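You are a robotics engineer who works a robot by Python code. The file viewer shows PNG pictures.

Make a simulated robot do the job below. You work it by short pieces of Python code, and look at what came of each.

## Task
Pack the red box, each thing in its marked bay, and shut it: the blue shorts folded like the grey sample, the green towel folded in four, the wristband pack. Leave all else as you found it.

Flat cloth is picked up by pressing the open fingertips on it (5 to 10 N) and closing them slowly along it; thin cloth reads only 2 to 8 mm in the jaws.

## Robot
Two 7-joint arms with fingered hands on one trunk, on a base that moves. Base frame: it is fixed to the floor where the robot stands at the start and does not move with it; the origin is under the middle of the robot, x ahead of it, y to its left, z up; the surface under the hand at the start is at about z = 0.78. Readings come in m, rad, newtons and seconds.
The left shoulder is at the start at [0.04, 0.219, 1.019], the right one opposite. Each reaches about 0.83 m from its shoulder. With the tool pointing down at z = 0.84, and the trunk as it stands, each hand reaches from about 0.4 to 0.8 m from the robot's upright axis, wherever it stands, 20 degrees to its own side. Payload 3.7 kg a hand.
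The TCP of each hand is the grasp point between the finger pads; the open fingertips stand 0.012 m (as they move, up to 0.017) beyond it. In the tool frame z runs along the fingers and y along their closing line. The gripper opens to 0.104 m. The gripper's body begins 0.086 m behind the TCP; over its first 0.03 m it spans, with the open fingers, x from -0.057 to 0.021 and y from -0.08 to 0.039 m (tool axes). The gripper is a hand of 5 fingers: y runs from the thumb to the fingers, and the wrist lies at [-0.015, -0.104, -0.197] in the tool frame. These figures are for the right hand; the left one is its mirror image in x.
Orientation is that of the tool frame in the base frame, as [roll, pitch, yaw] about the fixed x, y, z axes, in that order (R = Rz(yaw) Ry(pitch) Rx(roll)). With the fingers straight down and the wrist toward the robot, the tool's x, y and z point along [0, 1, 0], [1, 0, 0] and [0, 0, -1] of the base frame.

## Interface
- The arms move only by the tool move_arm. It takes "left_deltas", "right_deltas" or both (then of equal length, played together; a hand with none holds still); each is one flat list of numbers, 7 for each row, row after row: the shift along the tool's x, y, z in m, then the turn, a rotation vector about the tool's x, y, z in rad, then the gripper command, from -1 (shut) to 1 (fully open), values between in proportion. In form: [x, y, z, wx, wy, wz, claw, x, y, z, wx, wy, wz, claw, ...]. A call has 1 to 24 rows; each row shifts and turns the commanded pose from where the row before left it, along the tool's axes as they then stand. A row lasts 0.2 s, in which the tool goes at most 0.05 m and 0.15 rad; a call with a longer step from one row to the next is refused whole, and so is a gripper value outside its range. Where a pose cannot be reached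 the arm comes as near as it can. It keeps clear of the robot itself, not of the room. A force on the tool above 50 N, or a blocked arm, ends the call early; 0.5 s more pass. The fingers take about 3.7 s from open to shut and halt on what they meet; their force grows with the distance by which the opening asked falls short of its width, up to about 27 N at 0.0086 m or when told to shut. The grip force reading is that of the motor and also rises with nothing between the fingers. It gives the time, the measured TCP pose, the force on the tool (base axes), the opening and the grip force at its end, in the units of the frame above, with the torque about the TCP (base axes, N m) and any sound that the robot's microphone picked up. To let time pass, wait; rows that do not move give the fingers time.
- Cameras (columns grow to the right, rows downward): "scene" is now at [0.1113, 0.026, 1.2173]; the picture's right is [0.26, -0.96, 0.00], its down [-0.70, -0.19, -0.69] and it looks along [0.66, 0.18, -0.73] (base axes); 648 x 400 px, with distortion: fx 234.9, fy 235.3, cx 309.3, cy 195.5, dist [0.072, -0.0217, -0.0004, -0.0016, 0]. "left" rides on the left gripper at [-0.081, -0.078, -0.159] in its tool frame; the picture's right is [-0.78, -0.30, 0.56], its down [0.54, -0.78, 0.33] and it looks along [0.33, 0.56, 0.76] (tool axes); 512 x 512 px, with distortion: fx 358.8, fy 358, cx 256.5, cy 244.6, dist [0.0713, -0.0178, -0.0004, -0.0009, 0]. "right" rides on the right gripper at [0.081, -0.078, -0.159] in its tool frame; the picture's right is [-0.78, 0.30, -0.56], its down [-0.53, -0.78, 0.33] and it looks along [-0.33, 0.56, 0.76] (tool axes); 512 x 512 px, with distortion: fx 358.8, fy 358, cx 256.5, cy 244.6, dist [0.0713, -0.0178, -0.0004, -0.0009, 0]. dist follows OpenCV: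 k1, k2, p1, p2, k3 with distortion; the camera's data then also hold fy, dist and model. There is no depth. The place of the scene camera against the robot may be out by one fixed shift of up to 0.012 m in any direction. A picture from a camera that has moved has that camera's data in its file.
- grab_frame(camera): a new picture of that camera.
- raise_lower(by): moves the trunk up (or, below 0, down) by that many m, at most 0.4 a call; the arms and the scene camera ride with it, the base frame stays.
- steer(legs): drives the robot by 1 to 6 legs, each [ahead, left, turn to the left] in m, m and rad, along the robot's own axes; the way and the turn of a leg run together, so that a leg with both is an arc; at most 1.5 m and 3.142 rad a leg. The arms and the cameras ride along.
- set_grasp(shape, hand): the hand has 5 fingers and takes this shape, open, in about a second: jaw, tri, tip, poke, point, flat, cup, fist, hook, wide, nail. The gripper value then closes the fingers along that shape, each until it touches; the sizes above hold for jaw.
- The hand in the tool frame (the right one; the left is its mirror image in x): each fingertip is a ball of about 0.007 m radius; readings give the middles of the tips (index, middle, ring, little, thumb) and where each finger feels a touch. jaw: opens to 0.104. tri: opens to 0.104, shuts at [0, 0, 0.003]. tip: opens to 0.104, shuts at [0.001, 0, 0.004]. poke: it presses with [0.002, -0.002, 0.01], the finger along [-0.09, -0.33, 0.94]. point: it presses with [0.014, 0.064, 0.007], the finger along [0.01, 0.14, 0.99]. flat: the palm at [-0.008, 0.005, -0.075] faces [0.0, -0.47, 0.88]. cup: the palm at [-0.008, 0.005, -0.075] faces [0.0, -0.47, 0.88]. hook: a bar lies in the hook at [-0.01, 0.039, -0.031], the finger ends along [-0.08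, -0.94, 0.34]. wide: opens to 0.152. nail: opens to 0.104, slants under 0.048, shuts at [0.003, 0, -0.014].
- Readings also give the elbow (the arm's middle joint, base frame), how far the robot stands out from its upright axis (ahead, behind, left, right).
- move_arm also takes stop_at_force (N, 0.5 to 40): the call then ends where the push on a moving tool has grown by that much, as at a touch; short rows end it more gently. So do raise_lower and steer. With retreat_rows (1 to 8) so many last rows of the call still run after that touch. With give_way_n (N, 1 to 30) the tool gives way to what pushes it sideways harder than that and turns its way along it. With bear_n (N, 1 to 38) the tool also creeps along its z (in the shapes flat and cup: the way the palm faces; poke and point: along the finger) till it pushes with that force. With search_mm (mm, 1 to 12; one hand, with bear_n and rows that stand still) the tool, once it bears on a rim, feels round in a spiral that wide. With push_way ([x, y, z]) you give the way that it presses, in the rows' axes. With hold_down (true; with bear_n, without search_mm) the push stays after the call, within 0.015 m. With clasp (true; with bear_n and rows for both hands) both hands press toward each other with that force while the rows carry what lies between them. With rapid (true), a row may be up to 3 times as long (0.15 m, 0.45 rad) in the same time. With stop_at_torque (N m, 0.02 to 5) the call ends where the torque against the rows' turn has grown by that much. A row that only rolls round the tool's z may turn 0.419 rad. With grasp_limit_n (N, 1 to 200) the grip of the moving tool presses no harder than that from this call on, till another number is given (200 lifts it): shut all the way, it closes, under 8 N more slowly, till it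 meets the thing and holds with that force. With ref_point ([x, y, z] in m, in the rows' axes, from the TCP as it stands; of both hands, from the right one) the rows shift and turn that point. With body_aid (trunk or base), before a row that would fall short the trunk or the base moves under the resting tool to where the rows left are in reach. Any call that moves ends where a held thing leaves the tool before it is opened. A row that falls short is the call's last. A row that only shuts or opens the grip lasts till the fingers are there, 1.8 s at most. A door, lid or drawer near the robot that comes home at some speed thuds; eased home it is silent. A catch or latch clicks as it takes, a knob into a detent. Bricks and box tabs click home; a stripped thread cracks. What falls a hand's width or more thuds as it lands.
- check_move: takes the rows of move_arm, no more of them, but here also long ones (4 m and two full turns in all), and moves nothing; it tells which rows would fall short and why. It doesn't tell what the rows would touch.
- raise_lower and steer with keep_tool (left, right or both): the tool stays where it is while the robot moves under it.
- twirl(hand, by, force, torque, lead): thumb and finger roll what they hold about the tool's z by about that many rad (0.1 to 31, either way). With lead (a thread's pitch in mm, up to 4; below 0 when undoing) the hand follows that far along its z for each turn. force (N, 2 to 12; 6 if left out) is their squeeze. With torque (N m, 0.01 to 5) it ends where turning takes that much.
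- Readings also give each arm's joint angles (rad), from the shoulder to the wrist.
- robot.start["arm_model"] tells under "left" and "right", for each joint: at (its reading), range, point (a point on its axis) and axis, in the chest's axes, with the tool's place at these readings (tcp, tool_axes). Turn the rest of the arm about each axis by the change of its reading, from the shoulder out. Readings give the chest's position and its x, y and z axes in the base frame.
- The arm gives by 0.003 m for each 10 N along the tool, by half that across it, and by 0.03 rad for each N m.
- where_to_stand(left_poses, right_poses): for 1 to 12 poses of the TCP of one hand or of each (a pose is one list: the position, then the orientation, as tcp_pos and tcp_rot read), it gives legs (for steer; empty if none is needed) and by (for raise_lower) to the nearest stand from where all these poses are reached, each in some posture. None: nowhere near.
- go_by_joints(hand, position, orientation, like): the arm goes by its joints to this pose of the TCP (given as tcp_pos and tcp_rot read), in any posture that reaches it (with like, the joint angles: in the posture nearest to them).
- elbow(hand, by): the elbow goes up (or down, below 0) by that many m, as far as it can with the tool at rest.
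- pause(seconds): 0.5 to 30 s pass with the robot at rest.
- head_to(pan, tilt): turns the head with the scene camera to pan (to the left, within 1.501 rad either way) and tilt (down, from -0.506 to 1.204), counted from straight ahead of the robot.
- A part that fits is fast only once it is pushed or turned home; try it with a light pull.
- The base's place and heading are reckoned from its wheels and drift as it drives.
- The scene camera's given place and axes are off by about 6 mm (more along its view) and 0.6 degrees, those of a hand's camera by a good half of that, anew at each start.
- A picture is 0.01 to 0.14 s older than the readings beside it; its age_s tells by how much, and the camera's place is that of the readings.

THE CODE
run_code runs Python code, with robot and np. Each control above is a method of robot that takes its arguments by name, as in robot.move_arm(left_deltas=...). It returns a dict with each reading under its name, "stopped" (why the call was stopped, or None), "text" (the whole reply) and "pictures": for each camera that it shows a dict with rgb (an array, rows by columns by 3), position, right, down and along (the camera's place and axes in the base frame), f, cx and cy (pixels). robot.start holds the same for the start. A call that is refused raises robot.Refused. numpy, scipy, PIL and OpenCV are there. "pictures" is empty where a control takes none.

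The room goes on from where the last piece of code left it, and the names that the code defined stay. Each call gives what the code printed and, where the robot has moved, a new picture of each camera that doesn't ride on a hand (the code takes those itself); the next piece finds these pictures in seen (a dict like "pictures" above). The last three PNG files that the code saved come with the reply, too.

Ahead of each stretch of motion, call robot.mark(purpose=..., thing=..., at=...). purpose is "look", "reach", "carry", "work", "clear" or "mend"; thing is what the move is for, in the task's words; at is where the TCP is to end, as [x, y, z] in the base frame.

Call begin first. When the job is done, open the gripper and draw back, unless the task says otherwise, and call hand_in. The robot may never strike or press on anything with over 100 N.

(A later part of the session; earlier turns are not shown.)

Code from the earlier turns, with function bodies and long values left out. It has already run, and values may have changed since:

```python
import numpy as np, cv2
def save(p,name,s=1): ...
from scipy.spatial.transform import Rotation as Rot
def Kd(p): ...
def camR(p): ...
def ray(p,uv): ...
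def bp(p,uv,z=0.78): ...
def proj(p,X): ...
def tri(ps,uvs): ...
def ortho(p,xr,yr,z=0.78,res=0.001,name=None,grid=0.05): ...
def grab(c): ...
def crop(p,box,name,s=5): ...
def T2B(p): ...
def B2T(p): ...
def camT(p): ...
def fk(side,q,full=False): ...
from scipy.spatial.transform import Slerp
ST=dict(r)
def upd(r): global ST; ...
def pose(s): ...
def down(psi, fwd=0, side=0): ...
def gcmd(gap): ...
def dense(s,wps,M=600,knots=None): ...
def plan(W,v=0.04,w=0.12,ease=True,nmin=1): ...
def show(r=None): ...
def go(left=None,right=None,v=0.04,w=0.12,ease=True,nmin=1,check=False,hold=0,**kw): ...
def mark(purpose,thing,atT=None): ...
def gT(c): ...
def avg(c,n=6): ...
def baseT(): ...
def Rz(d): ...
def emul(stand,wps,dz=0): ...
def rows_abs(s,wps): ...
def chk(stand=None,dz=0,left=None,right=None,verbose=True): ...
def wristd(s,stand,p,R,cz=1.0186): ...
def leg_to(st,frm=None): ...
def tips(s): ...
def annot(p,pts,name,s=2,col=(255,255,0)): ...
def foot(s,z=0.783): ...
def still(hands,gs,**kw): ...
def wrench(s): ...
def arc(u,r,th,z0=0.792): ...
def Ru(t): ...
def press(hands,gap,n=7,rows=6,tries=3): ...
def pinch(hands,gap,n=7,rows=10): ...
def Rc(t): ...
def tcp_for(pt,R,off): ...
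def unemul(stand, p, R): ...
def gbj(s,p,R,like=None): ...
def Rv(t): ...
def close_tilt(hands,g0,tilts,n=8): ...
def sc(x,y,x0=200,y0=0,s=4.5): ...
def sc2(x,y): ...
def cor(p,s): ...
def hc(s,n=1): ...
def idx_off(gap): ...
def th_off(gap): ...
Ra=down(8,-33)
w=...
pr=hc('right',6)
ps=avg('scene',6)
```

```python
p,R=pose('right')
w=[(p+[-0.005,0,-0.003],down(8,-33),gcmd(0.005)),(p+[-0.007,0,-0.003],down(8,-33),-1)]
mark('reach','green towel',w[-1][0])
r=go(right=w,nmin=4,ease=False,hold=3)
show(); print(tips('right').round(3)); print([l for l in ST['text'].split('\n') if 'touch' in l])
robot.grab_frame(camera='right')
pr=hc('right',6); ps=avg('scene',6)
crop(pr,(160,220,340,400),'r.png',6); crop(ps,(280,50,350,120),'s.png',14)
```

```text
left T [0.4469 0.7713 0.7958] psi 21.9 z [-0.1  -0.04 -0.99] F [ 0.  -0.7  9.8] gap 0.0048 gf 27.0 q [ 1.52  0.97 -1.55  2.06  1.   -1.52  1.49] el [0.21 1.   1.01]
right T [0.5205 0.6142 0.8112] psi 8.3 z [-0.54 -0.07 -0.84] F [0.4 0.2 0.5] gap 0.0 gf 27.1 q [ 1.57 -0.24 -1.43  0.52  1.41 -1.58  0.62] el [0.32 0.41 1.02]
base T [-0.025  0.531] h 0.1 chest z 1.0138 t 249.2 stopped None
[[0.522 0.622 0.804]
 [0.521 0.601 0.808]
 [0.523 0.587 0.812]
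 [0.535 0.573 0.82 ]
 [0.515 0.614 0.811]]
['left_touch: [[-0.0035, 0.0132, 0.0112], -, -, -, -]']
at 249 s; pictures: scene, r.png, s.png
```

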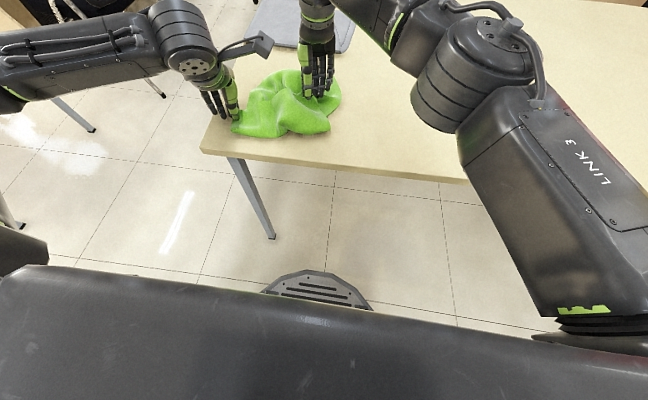

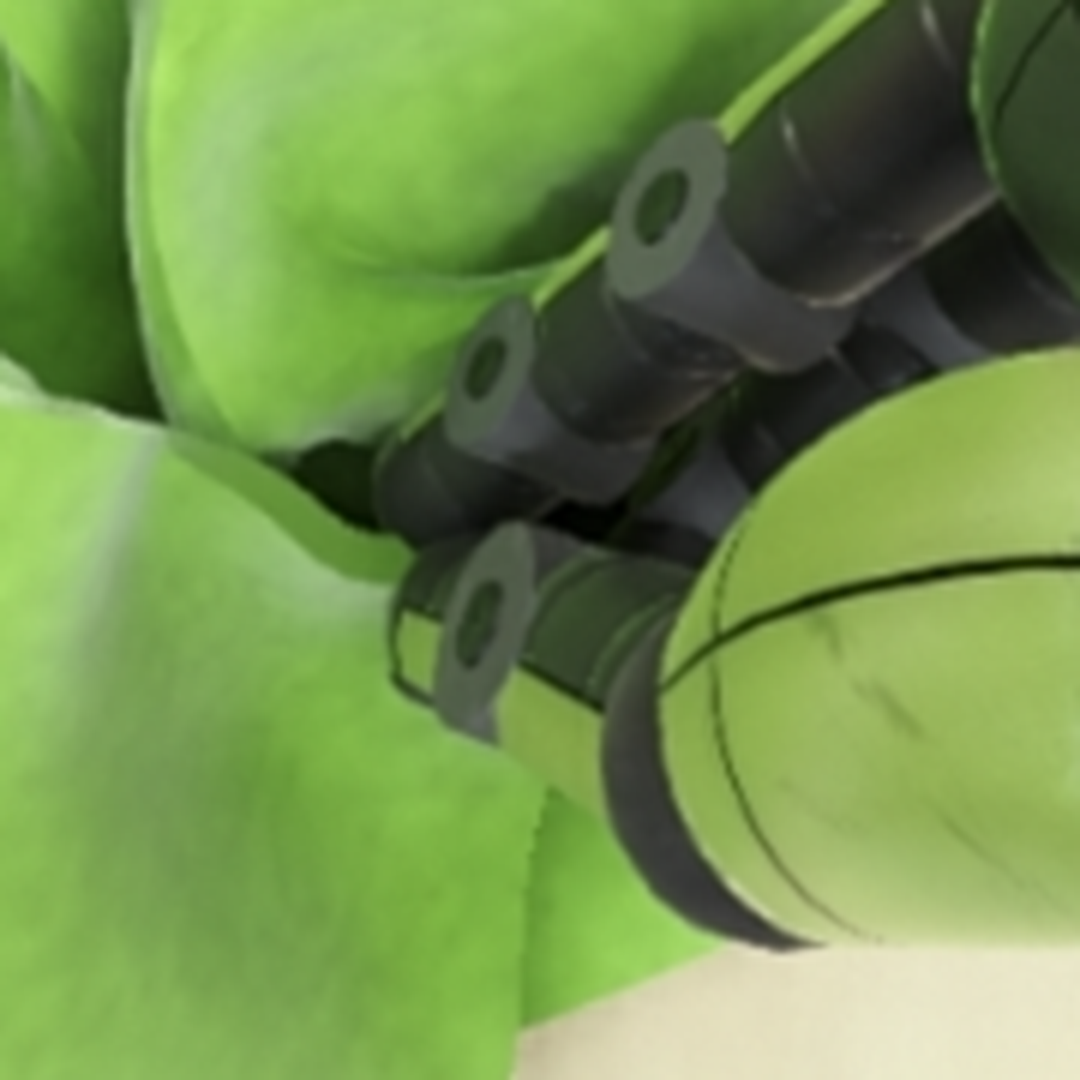

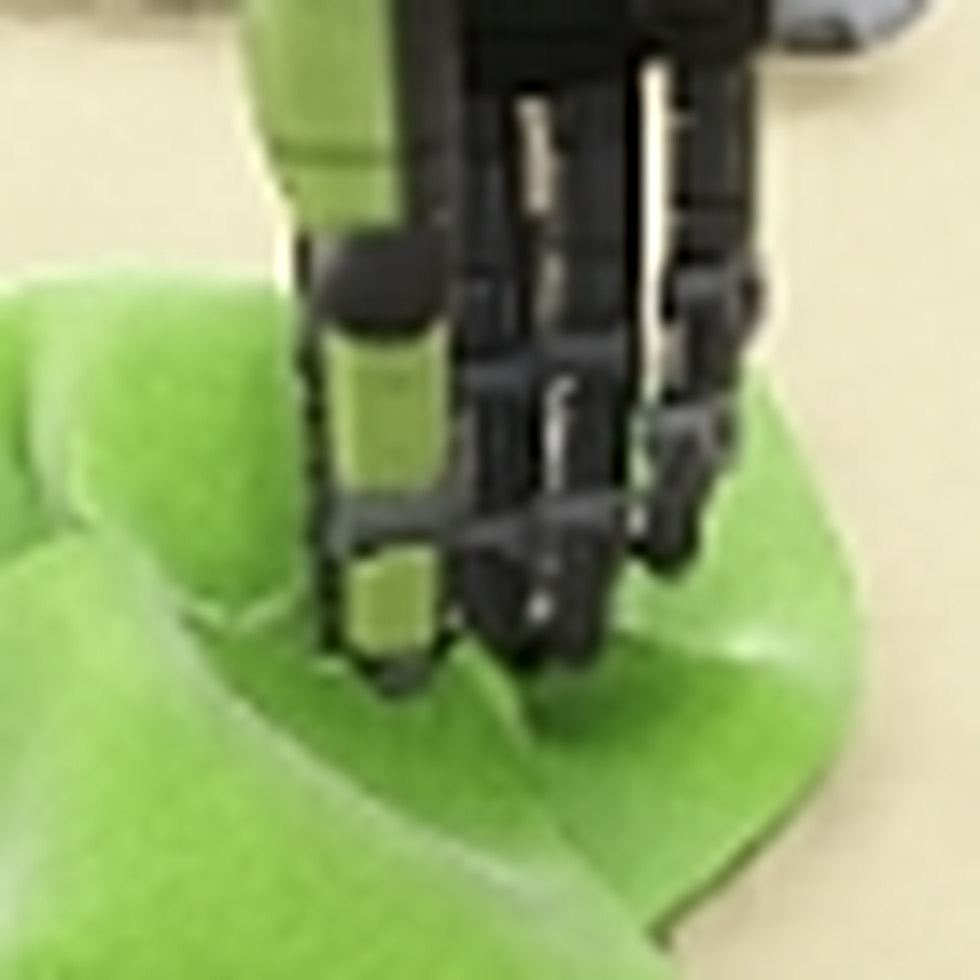

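```python
w=[((0.527,0.612,0.835),down(6,-25),gcmd(0.015)),((0.525,0.605,0.875),down(3,-10),gcmd(0.045))]
mark('mend','green towel',w[-1][0])
r=go(right=w,nmin=7,v=0.02,w=0.09)
show()
robot.grab_frame(camera='right')
pr=hc('right',4); ps=avg('scene',4); pl=hc('left',3)
save(pr,'r.png',2); crop(ps,(220,40,370,150),'s.png',7); save(pl,'l.png',2)
```

```text
left T [0.4469 0.7712 0.7958] psi 21.9 z [-0.1  -0.04 -0.99] F [-0.1 -0.5 10.5] gap 0.0048 gf 27.0 q [ 1.52  0.97 -1.54  2.06  1.   -1.52  1.49] el [0.21 1.   1.  ]
right T [0.525  0.6053 0.8743] psi 2.8 z [-0.17 -0.01 -0.98] F [0.2 0.3 0.1] gap 0.0422 gf 0.1 q [ 1.7   0.04 -1.52  1.22  1.25 -1.47  1.14] el [0.33 0.32 1.06]
base T [-0.025  0.531] h 0.1 chest z 1.0132 t 251.1 stopped None
at 251 s; pictures: scene, r.png, s.png, l.png
```

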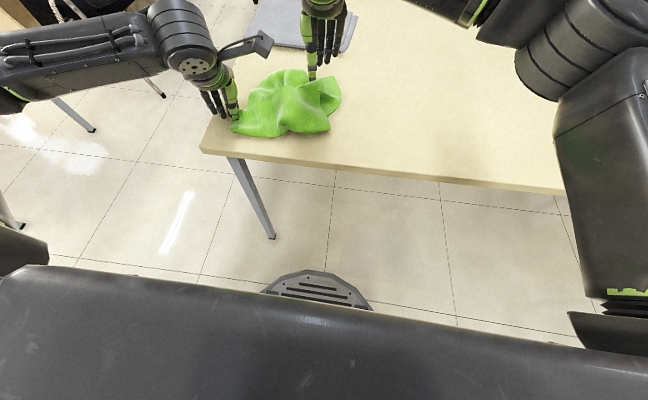

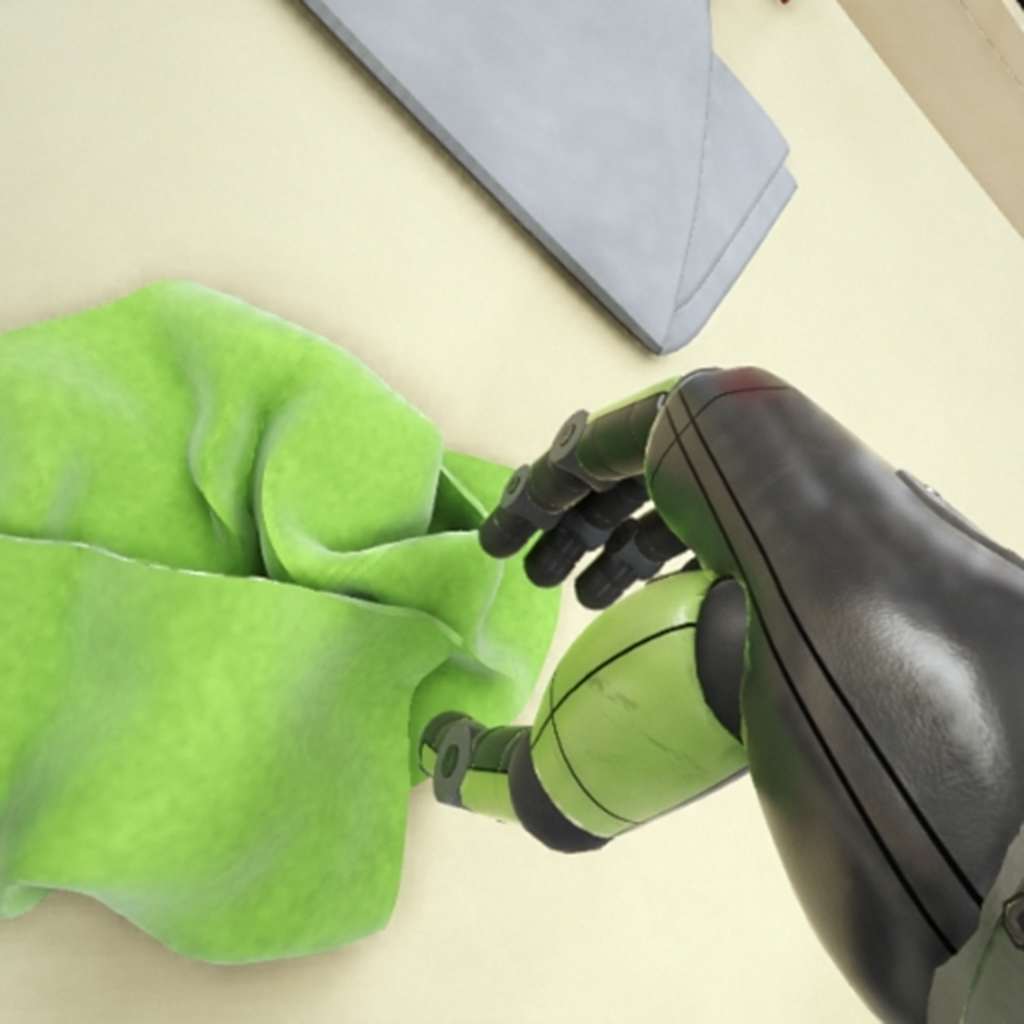

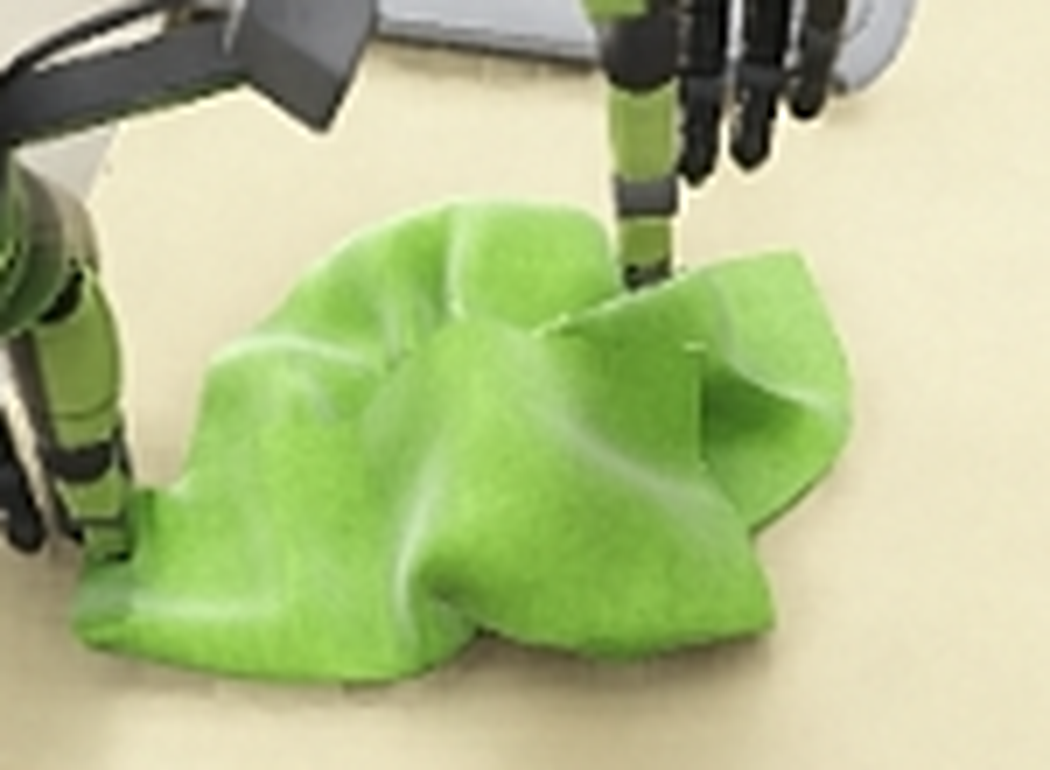

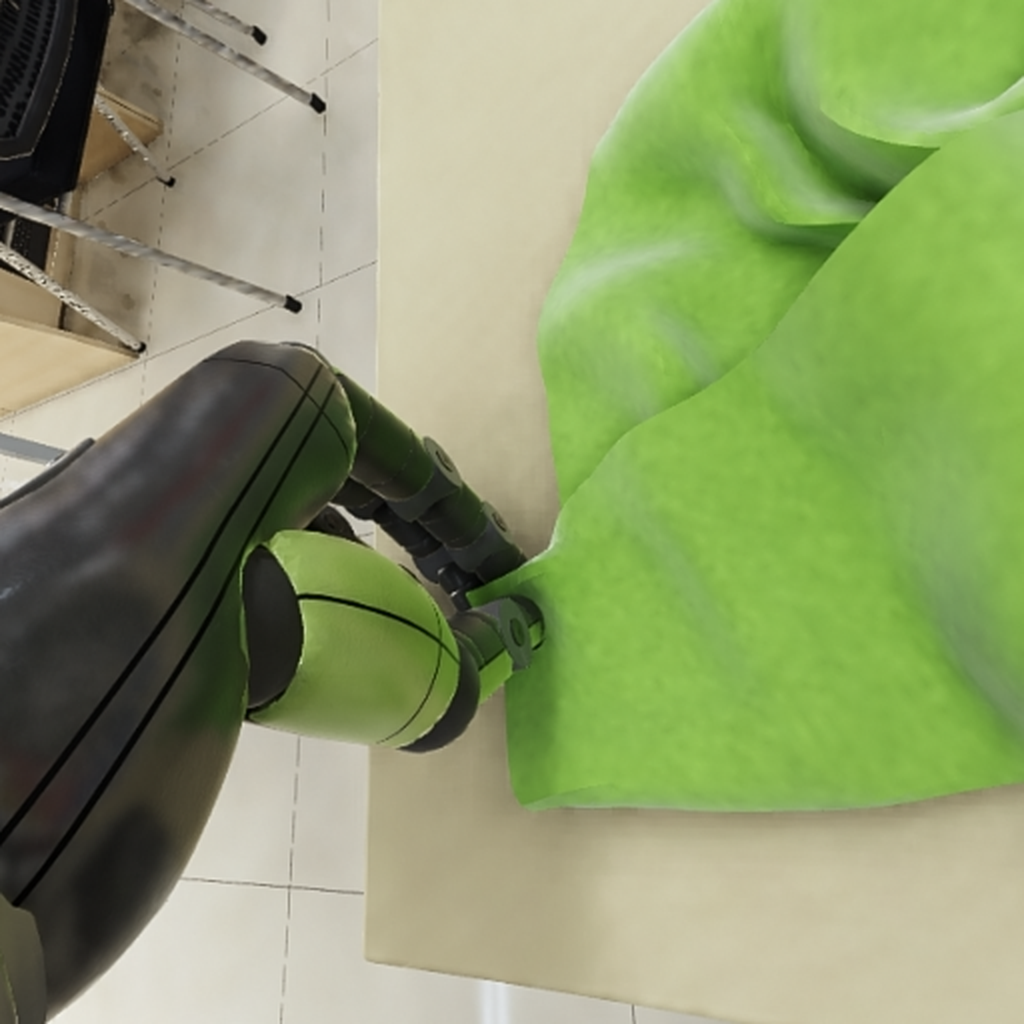

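```python
so=np.array([-0.9,4.7])
def sc(x,y,box=(220,40),k=7): return np.array([box[0]+x/k,box[1]+y/k])-so
print('B',tri([ps,pr],[sc(705,347),(231,320)]))
print('fold end',tri([ps,pr],[sc(775,625),(194,464)]))
# side edge: find closest ray pairs
def edge_tri(pa,ua,pb,ub):
    ub=np.array(ub,float); t=np.linspace(0,len(ub)-1,200); U=np.c_[np.interp(t,range(len(ub)),ub[:,0]),np.interp(t,range(len(ub)),ub[:,1])]
    for u in ua:
        res=[tri([pa,pb],[u,x]) for x in U]; i=int(np.argmin([r[1][0] for r in res])); print(np.round(u,1),U[i].round(0),res[i][0].round(3),round(res[i][1][0],4))
edge_tri(ps,[sc(702,380),sc(700,420),sc(700,462),sc(725,495)],pr,[(231,322),(219,332),(208,345),(204,370),(204,395),(200,440),(194,464)])
edge_tri(ps,[sc(650,335),sc(600,330)],pr,[(231,319),(215,307),(190,301),(165,295),(130,288),(90,285),(40,272)])
crop(pr,(150,260,270,400),'r.png',7); crop(ps,(285,65,345,135),'s.png',14)
```

```text
B (array([0.5317766 , 0.58853979, 0.81881259]), [0.0005185801501693431, 0.0005185801501694838])
fold end (array([0.44532925, 0.5538144 , 0.79116166]), [0.00034309294256160334, 0.0003430929425613909])
[321.2  89.6] [224. 328.] [0.526 0.588 0.811] 0.0
[320.9  95.3] [214. 337.] [0.519 0.587 0.802] 0.0
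[320.9 101.3] [196. 455.] [0.455 0.581 0.842] 0.0
[324.5 106. ] [210. 343.] [0.519 0.577 0.773] 0.0
[313.8  83.2] [213. 306.] [0.532 0.606 0.821] 0.0
[306.6  82.4] [192. 301.] [0.526 0.622 0.826] 0.0001
at 251 s; pictures: r.png, s.png
```

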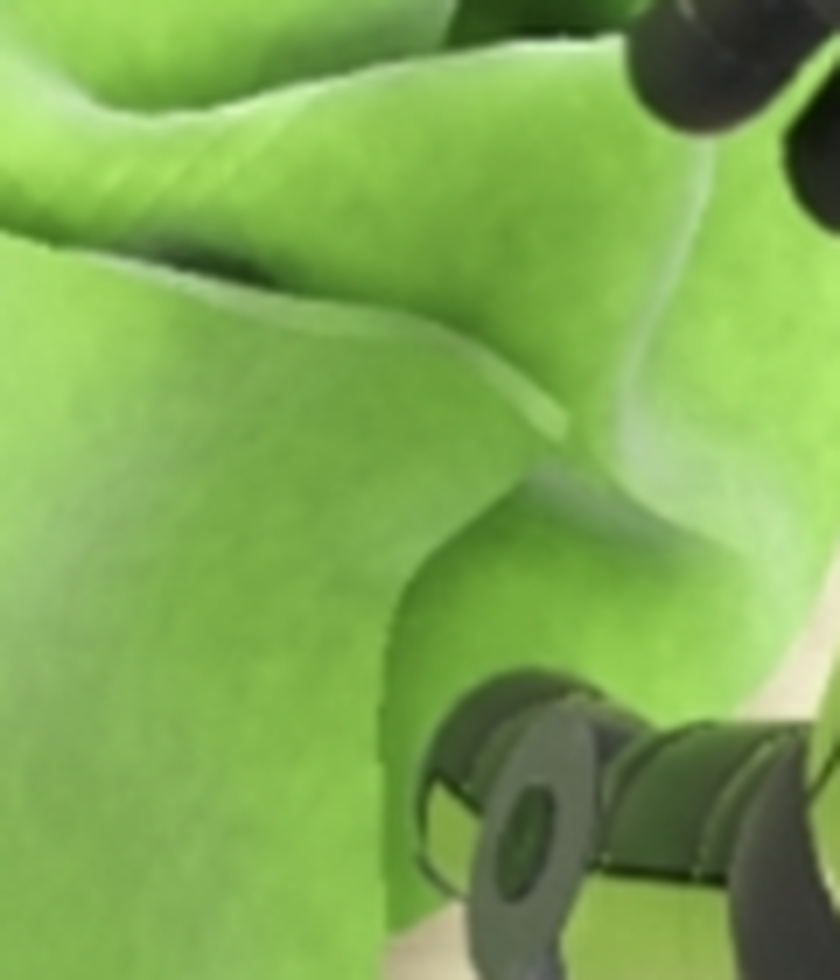

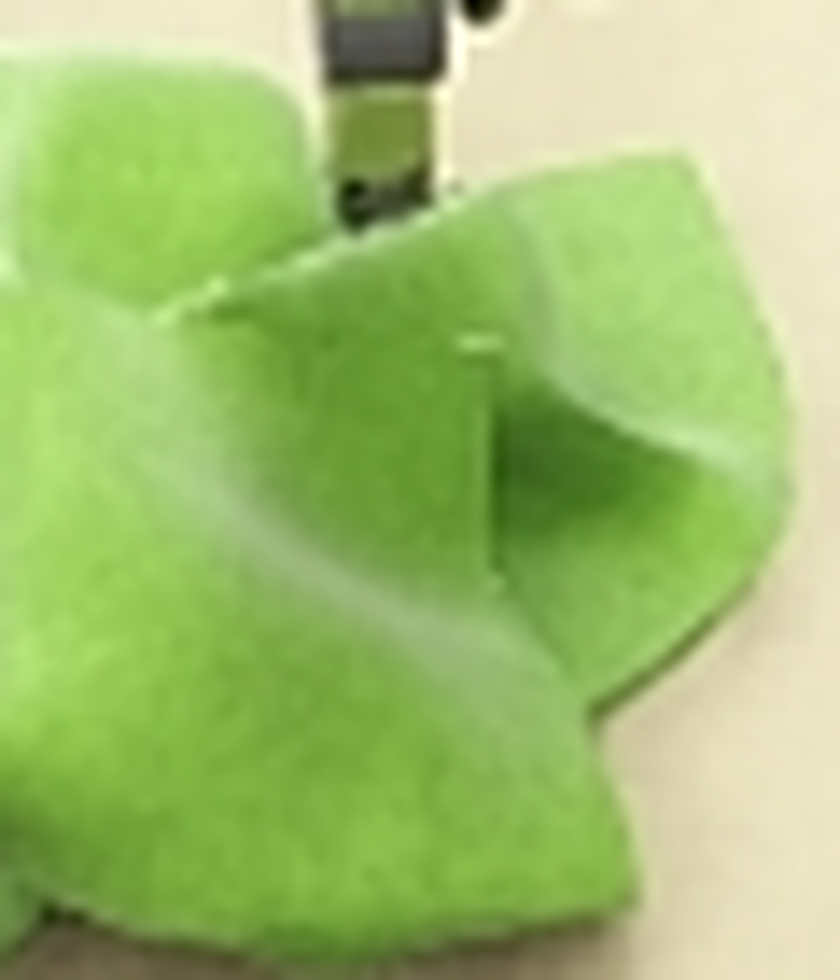

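```python
Ra=down(0,-25)
P=np.array([0.5205,0.603,0.8055]); d=np.array([0.58,0,0.81])
w=[(P+0.05*d,down(1,-20),gcmd(0.028)),(P+0.025*d,Ra,gcmd(0.023)),(P,Ra,gcmd(0.023))]
mark('mend','green towel',P)
r=go(right=w,v=0.013,w=0.08)
show(); print(tips('right').round(3)); print([l for l in ST['text'].split('\n') if 'touch' in l])
robot.grab_frame(camera='right')
pr=hc('right',6); ps=avg('scene',6)
crop(pr,(160,220,340,400),'r.png',6); crop(ps,(280,55,350,125),'s.png',14)
```

```text
left T [0.4468 0.7713 0.7958] psi 21.9 z [-0.1  -0.04 -0.99] F [ 0.4 -0.7  9.7] gap 0.0048 gf 27.2 q [ 1.52  0.97 -1.54  2.06  1.   -1.52  1.49] el [0.21 1.   1.  ]
right T [0.5204 0.6036 0.8066] psi 0.1 z [-0.42 -0.   -0.91] F [ 0.6 -0.1  1.8] gap 0.0218 gf 0.1 q [ 1.59 -0.06 -1.53  0.92  1.38 -1.5   0.98] el [0.33 0.36 1.02]
base T [-0.025  0.531] h 0.2 chest z 1.0119 t 253.5 stopped None
[[0.535 0.611 0.796]
 [0.536 0.593 0.795]
 [0.538 0.576 0.799]
 [0.545 0.561 0.809]
 [0.502 0.604 0.812]]
['left_touch: [[-0.0037, 0.0134, 0.0119], -, -, -, -]']
at 254 s; pictures: scene, r.png, s.png
```

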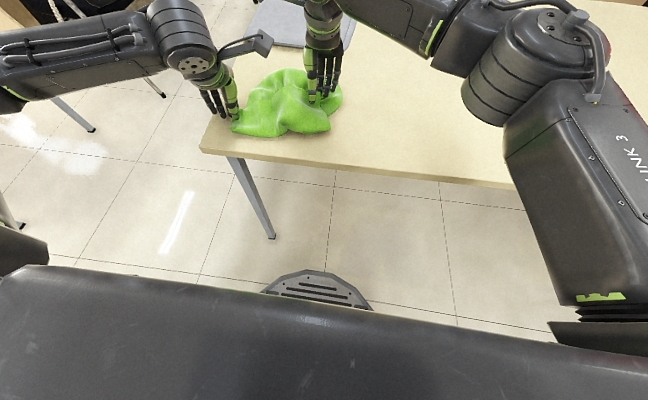

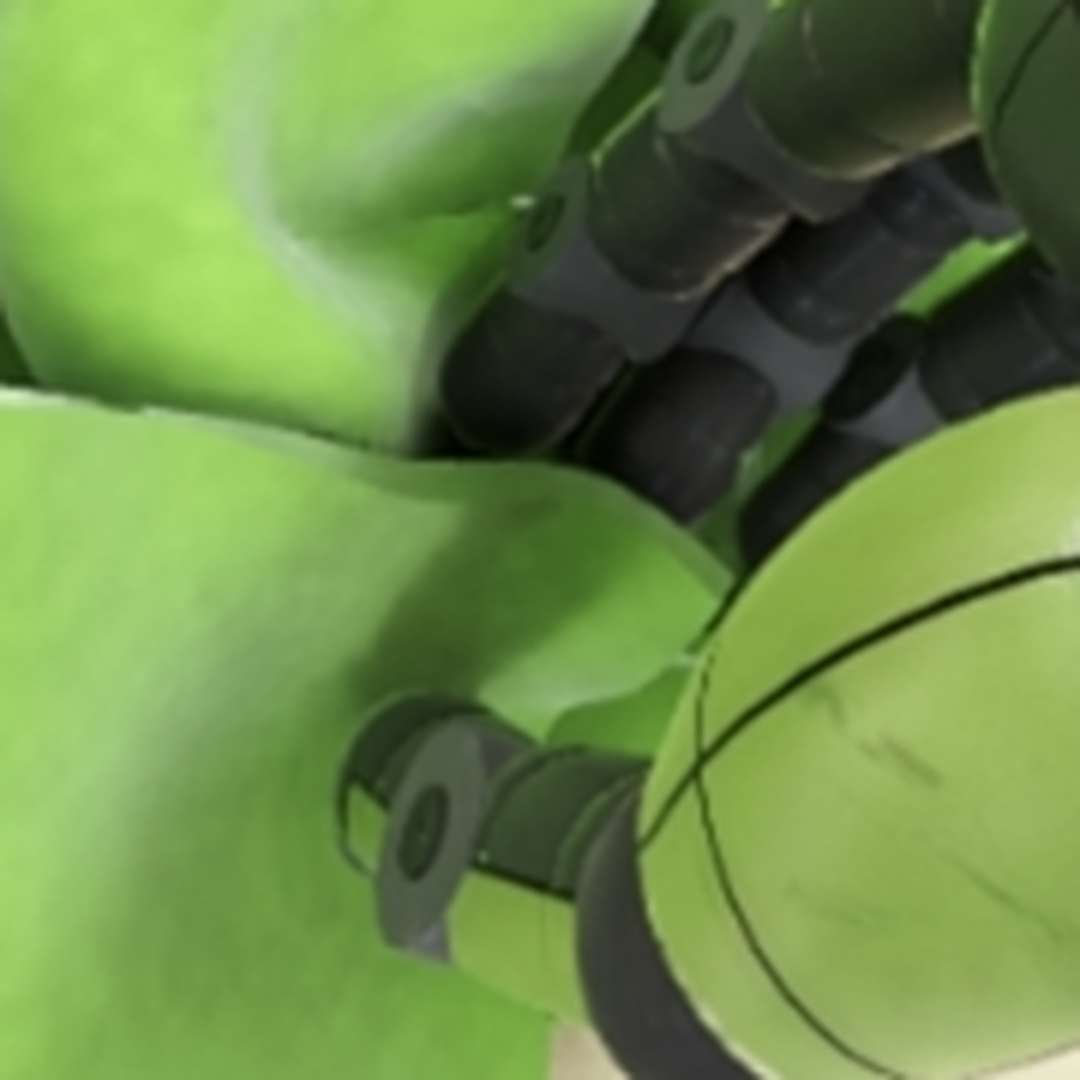

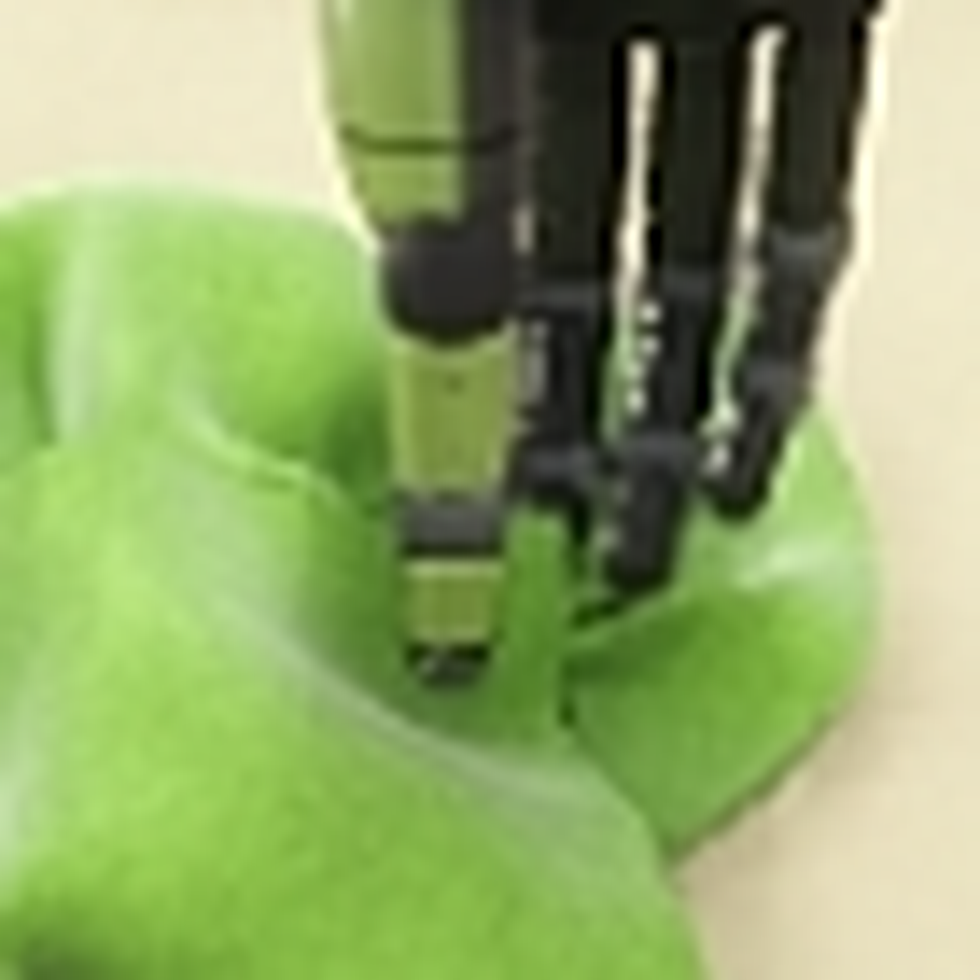

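```python
p,R=pose('right')
w=[(p+[0.002,0,-0.0005],down(0,-25),gcmd(0.006)),(p+[0.002,0,0.0],down(0,-25),-1)]
mark('mend','green towel',w[-1][0])
r=go(right=w,nmin=6,ease=False,hold=3)
show(); print(tips('right').round(3)); print([l for l in ST['text'].split('\n') if 'touch' in l])
robot.grab_frame(camera='right')
pr=hc('right',6); ps=avg('scene',6)
crop(pr,(160,220,340,400),'r.png',6); crop(ps,(280,55,350,125),'s.png',14)
```

```text
left T [0.4469 0.7713 0.7958] psi 21.9 z [-0.1  -0.04 -0.99] F [ 0.1 -0.5 10.3] gap 0.0048 gf 26.8 q [ 1.52  0.97 -1.54  2.06  1.   -1.52  1.49] el [0.21 1.   1.  ]
right T [0.5225 0.6037 0.8057] psi 0.1 z [-0.42 -0.   -0.91] F [0.2 0.2 0.6] gap 0.005 gf 26.9 q [ 1.59 -0.07 -1.53  0.9   1.38 -1.49  0.97] el [0.33 0.36 1.02]
base T [-0.025  0.531] h 0.2 chest z 1.0119 t 256.1 stopped None
[[0.532 0.605 0.797]
 [0.53  0.592 0.801]
 [0.527 0.576 0.803]
 [0.533 0.561 0.813]
 [0.523 0.603 0.806]]
['left_touch: [[-0.0037, 0.0128, 0.0123], -, -, -, -]']
at 256 s; pictures: scene, r.png, s.png
```

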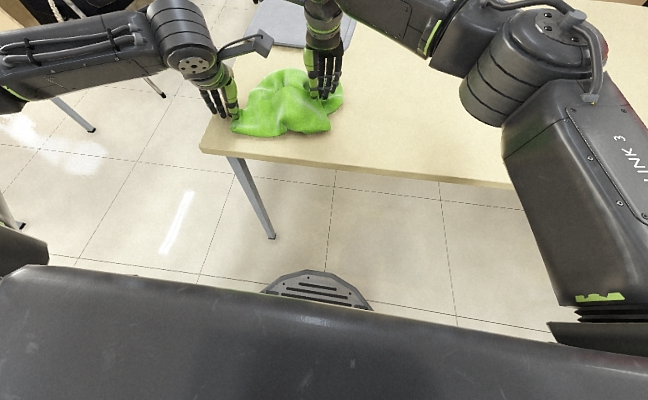

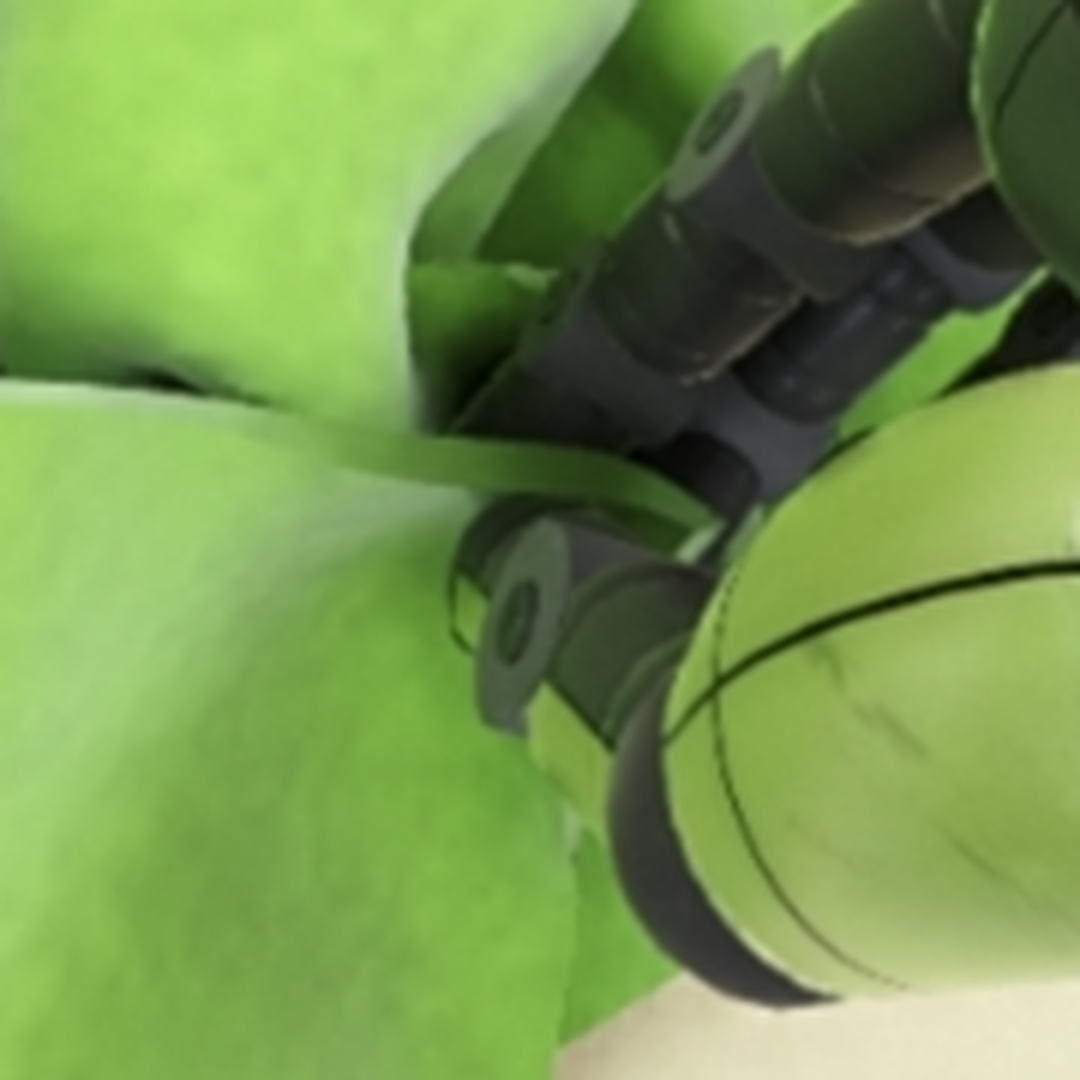

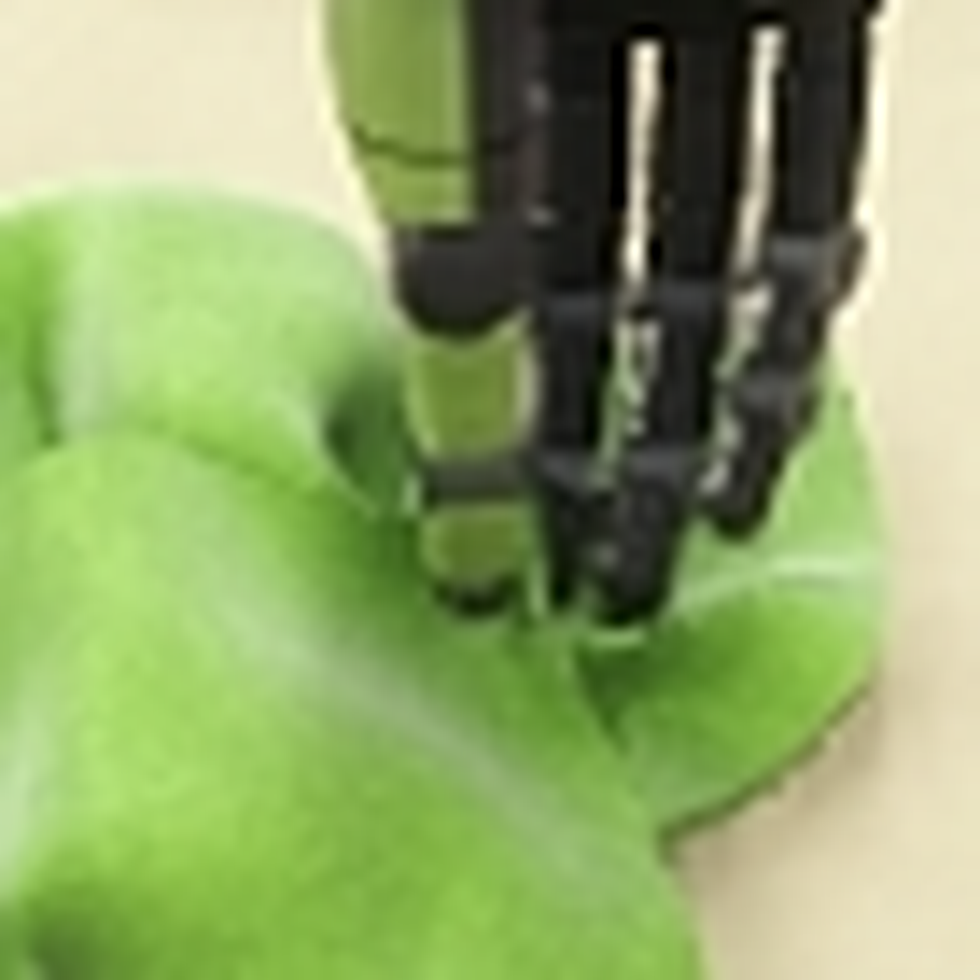

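```python
def camdist(wl,wr,n=20):
    pl_,Rl=pose('left'); pr_,Rr=pose('right'); out=[]
    L=[(pl_,Rl)]+[(np.array(a[0]),a[1]) for a in wl]; Rr_=[(pr_,Rr)]+[(np.array(a[0]),a[1]) for a in wr]
    for i in range(len(L)-1):
        for t in np.linspace(0,1,6):
            def ip(A,B): return A[0]+(B[0]-A[0])*t, Slerp([0,1],Rot.from_matrix([A[1],B[1]]))(t).as_matrix()
            a,Ra=ip(L[i],L[i+1]); b,Rb=ip(Rr_[i],Rr_[i+1])
            out.append((np.linalg.norm(a+Ra@[-0.081,-0.078,-0.159]-b-Rb@[0.081,-0.078,-0.159]),np.linalg.norm(a-b)))
    return np.round(out,3).T
wl=[((0.455,0.765,0.89),down(8,-2),-1),((0.47,0.72,1.03),down(-4,8),-1),((0.47,0.66,1.16),down(-5,20),-1)]
wr=[((0.505,0.57,0.89),down(2,-12),-1),((0.475,0.50,1.03),down(4,6),-1),((0.47,0.435,1.16),down(5,20),-1)]
print(camdist(wl,wr))
go(left=wl,right=wr,check=True)
```

```text
[[0.101 0.094 0.087 0.08  0.074 0.07  0.07  0.064 0.061 0.061 0.065 0.073
  0.073 0.075 0.078 0.08  0.083 0.086]
 [0.184 0.187 0.19  0.194 0.197 0.201 0.201 0.204 0.207 0.211 0.215 0.22
  0.22  0.221 0.222 0.223 0.224 0.225]]
12 rows; every row is in reach
left fingertips at the last pose, as now bent (base frame): [[0.325, 0.748, 1.154], [0.323, 0.76, 1.154], [0.315, 0.776, 1.156], [0.31, 0.791, 1.168], [0.311, 0.748, 1.153]]
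right fingertips at the last pose, as now bent (base frame): [[0.373, 0.532, 1.16], [0.374, 0.519, 1.16], [0.375, 0.501, 1.161], [0.377, 0.486, 1.173], [0.362, 0.526, 1.16]]
at 256 s; pictures: scene
```

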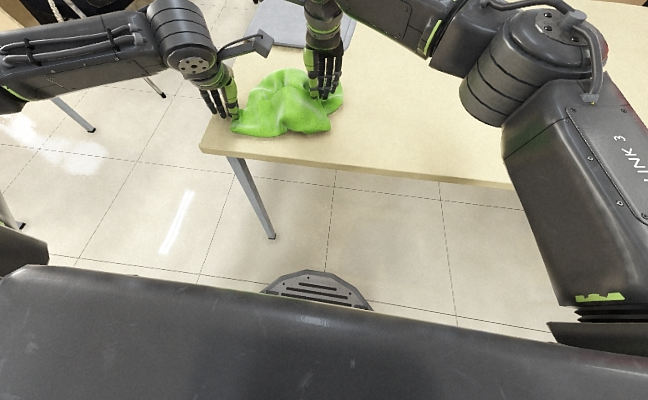

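```python
wl=[((0.455,0.767,0.89),down(2,-2),-1),((0.47,0.72,1.03),down(-6,8),-1),((0.47,0.66,1.16),down(-5,20),-1)]
wr=[((0.505,0.567,0.89),down(5,-12),-1),((0.475,0.50,1.03),down(6,6),-1),((0.47,0.435,1.16),down(5,20),-1)]
print(camdist(wl,wr).min(1))
mark('carry','green towel',(0.47,0.435,1.16))
r=go(left=wl,right=wr,v=0.03,w=0.1)
mark('look','green towel')
upd(robot.head_to(pan=0.0,tilt=0.65))
show()
ps=avg('scene',3); pr=hc('right',2); pl=hc('left',2)
save(ps,'s.png',2); save(pr,'r.png',1); save(pl,'l.png',1)
```

```text
[0.071 0.184]
left T [0.4709 0.6605 1.1543] psi -5.0 z [ 0.33 -0.03 -0.94] F [-0.1 -2.   0.1] gap 0.0034 gf 26.9 q [ 2.1   0.65 -1.23  1.77  1.27 -1.62  1.  ] el [0.24 0.93 1.16]
right T [0.47   0.4333 1.1592] psi 4.8 z [ 0.34  0.03 -0.94] F [ 0.4  2.7 -0.2] gap 0.0011 gf 26.8 q [ 2.12  0.59 -1.25  1.75  1.25 -1.62  1.04] el [0.24 0.16 1.17]
base T [-0.025  0.531] h 0.2 chest z 1.0153 t 262.1 stopped None
at 263 s; pictures: scene, s.png, r.png, l.png
```

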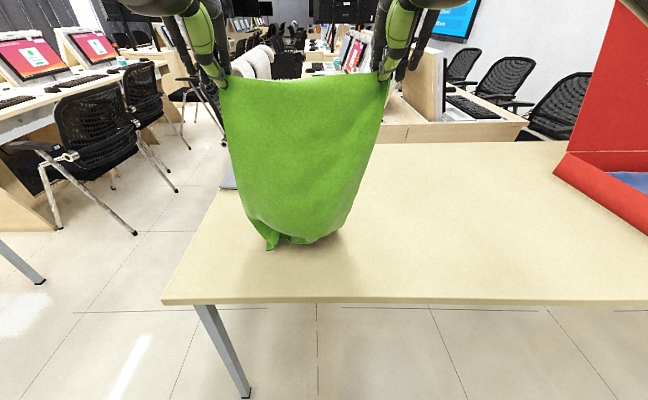

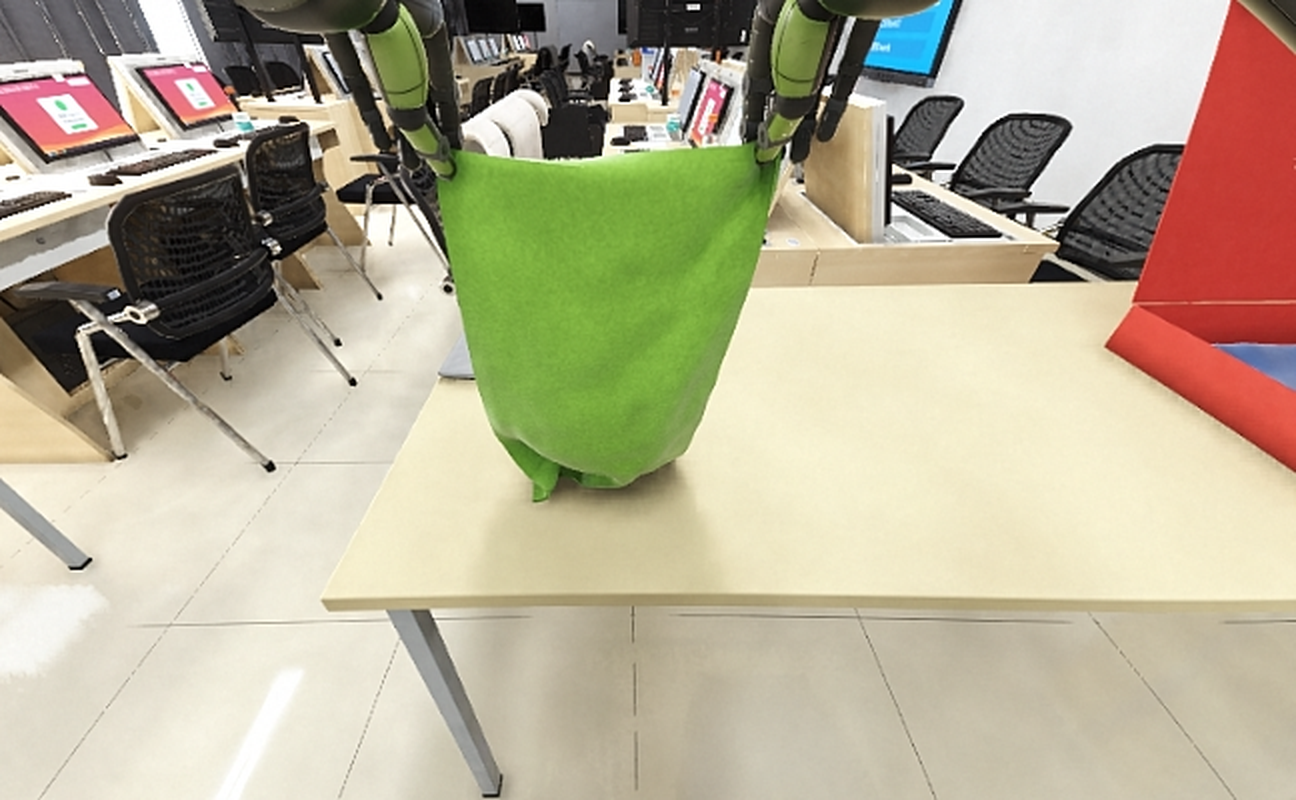

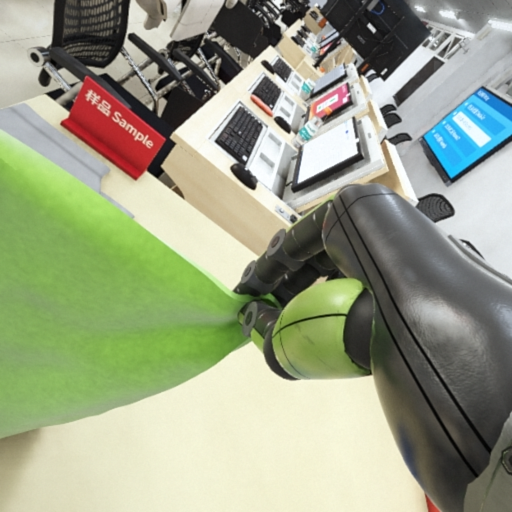

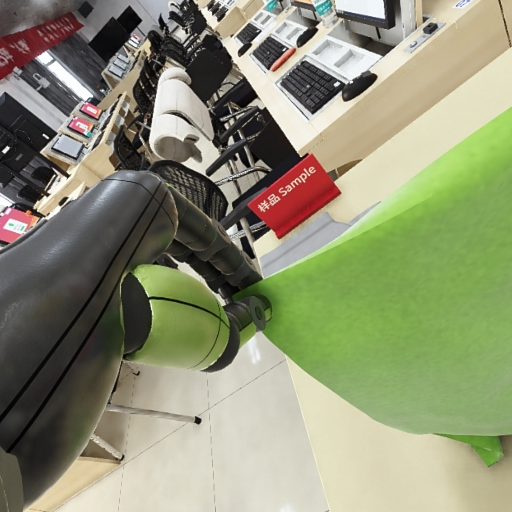

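```python
ps=avg('scene',6); pr=hc('right',4); pl=hc('left',4)
crop(ps,(220,170,380,270),'s.png',7); crop(pr,(170,230,330,390),'r.png',6); crop(pl,(180,230,340,390),'l.png',6)
print(bp(ps,[(270,250),(310,244),(337,232)]).round(3))
print(tips('right').round(3),tips('left').round(3))
```

```text
[[0.47  0.63  0.78 ]
 [0.489 0.534 0.78 ]
 [0.529 0.463 0.78 ]]
[[0.48  0.439 1.158]
 [0.48  0.422 1.159]
 [0.475 0.406 1.159]
 [0.475 0.392 1.172]
 [0.472 0.431 1.162]] [[0.483 0.659 1.154]
 [0.482 0.67  1.154]
 [0.478 0.688 1.156]
 [0.477 0.703 1.168]
 [0.47  0.661 1.154]]
at 268 s; pictures: s.png, r.png, l.png
```

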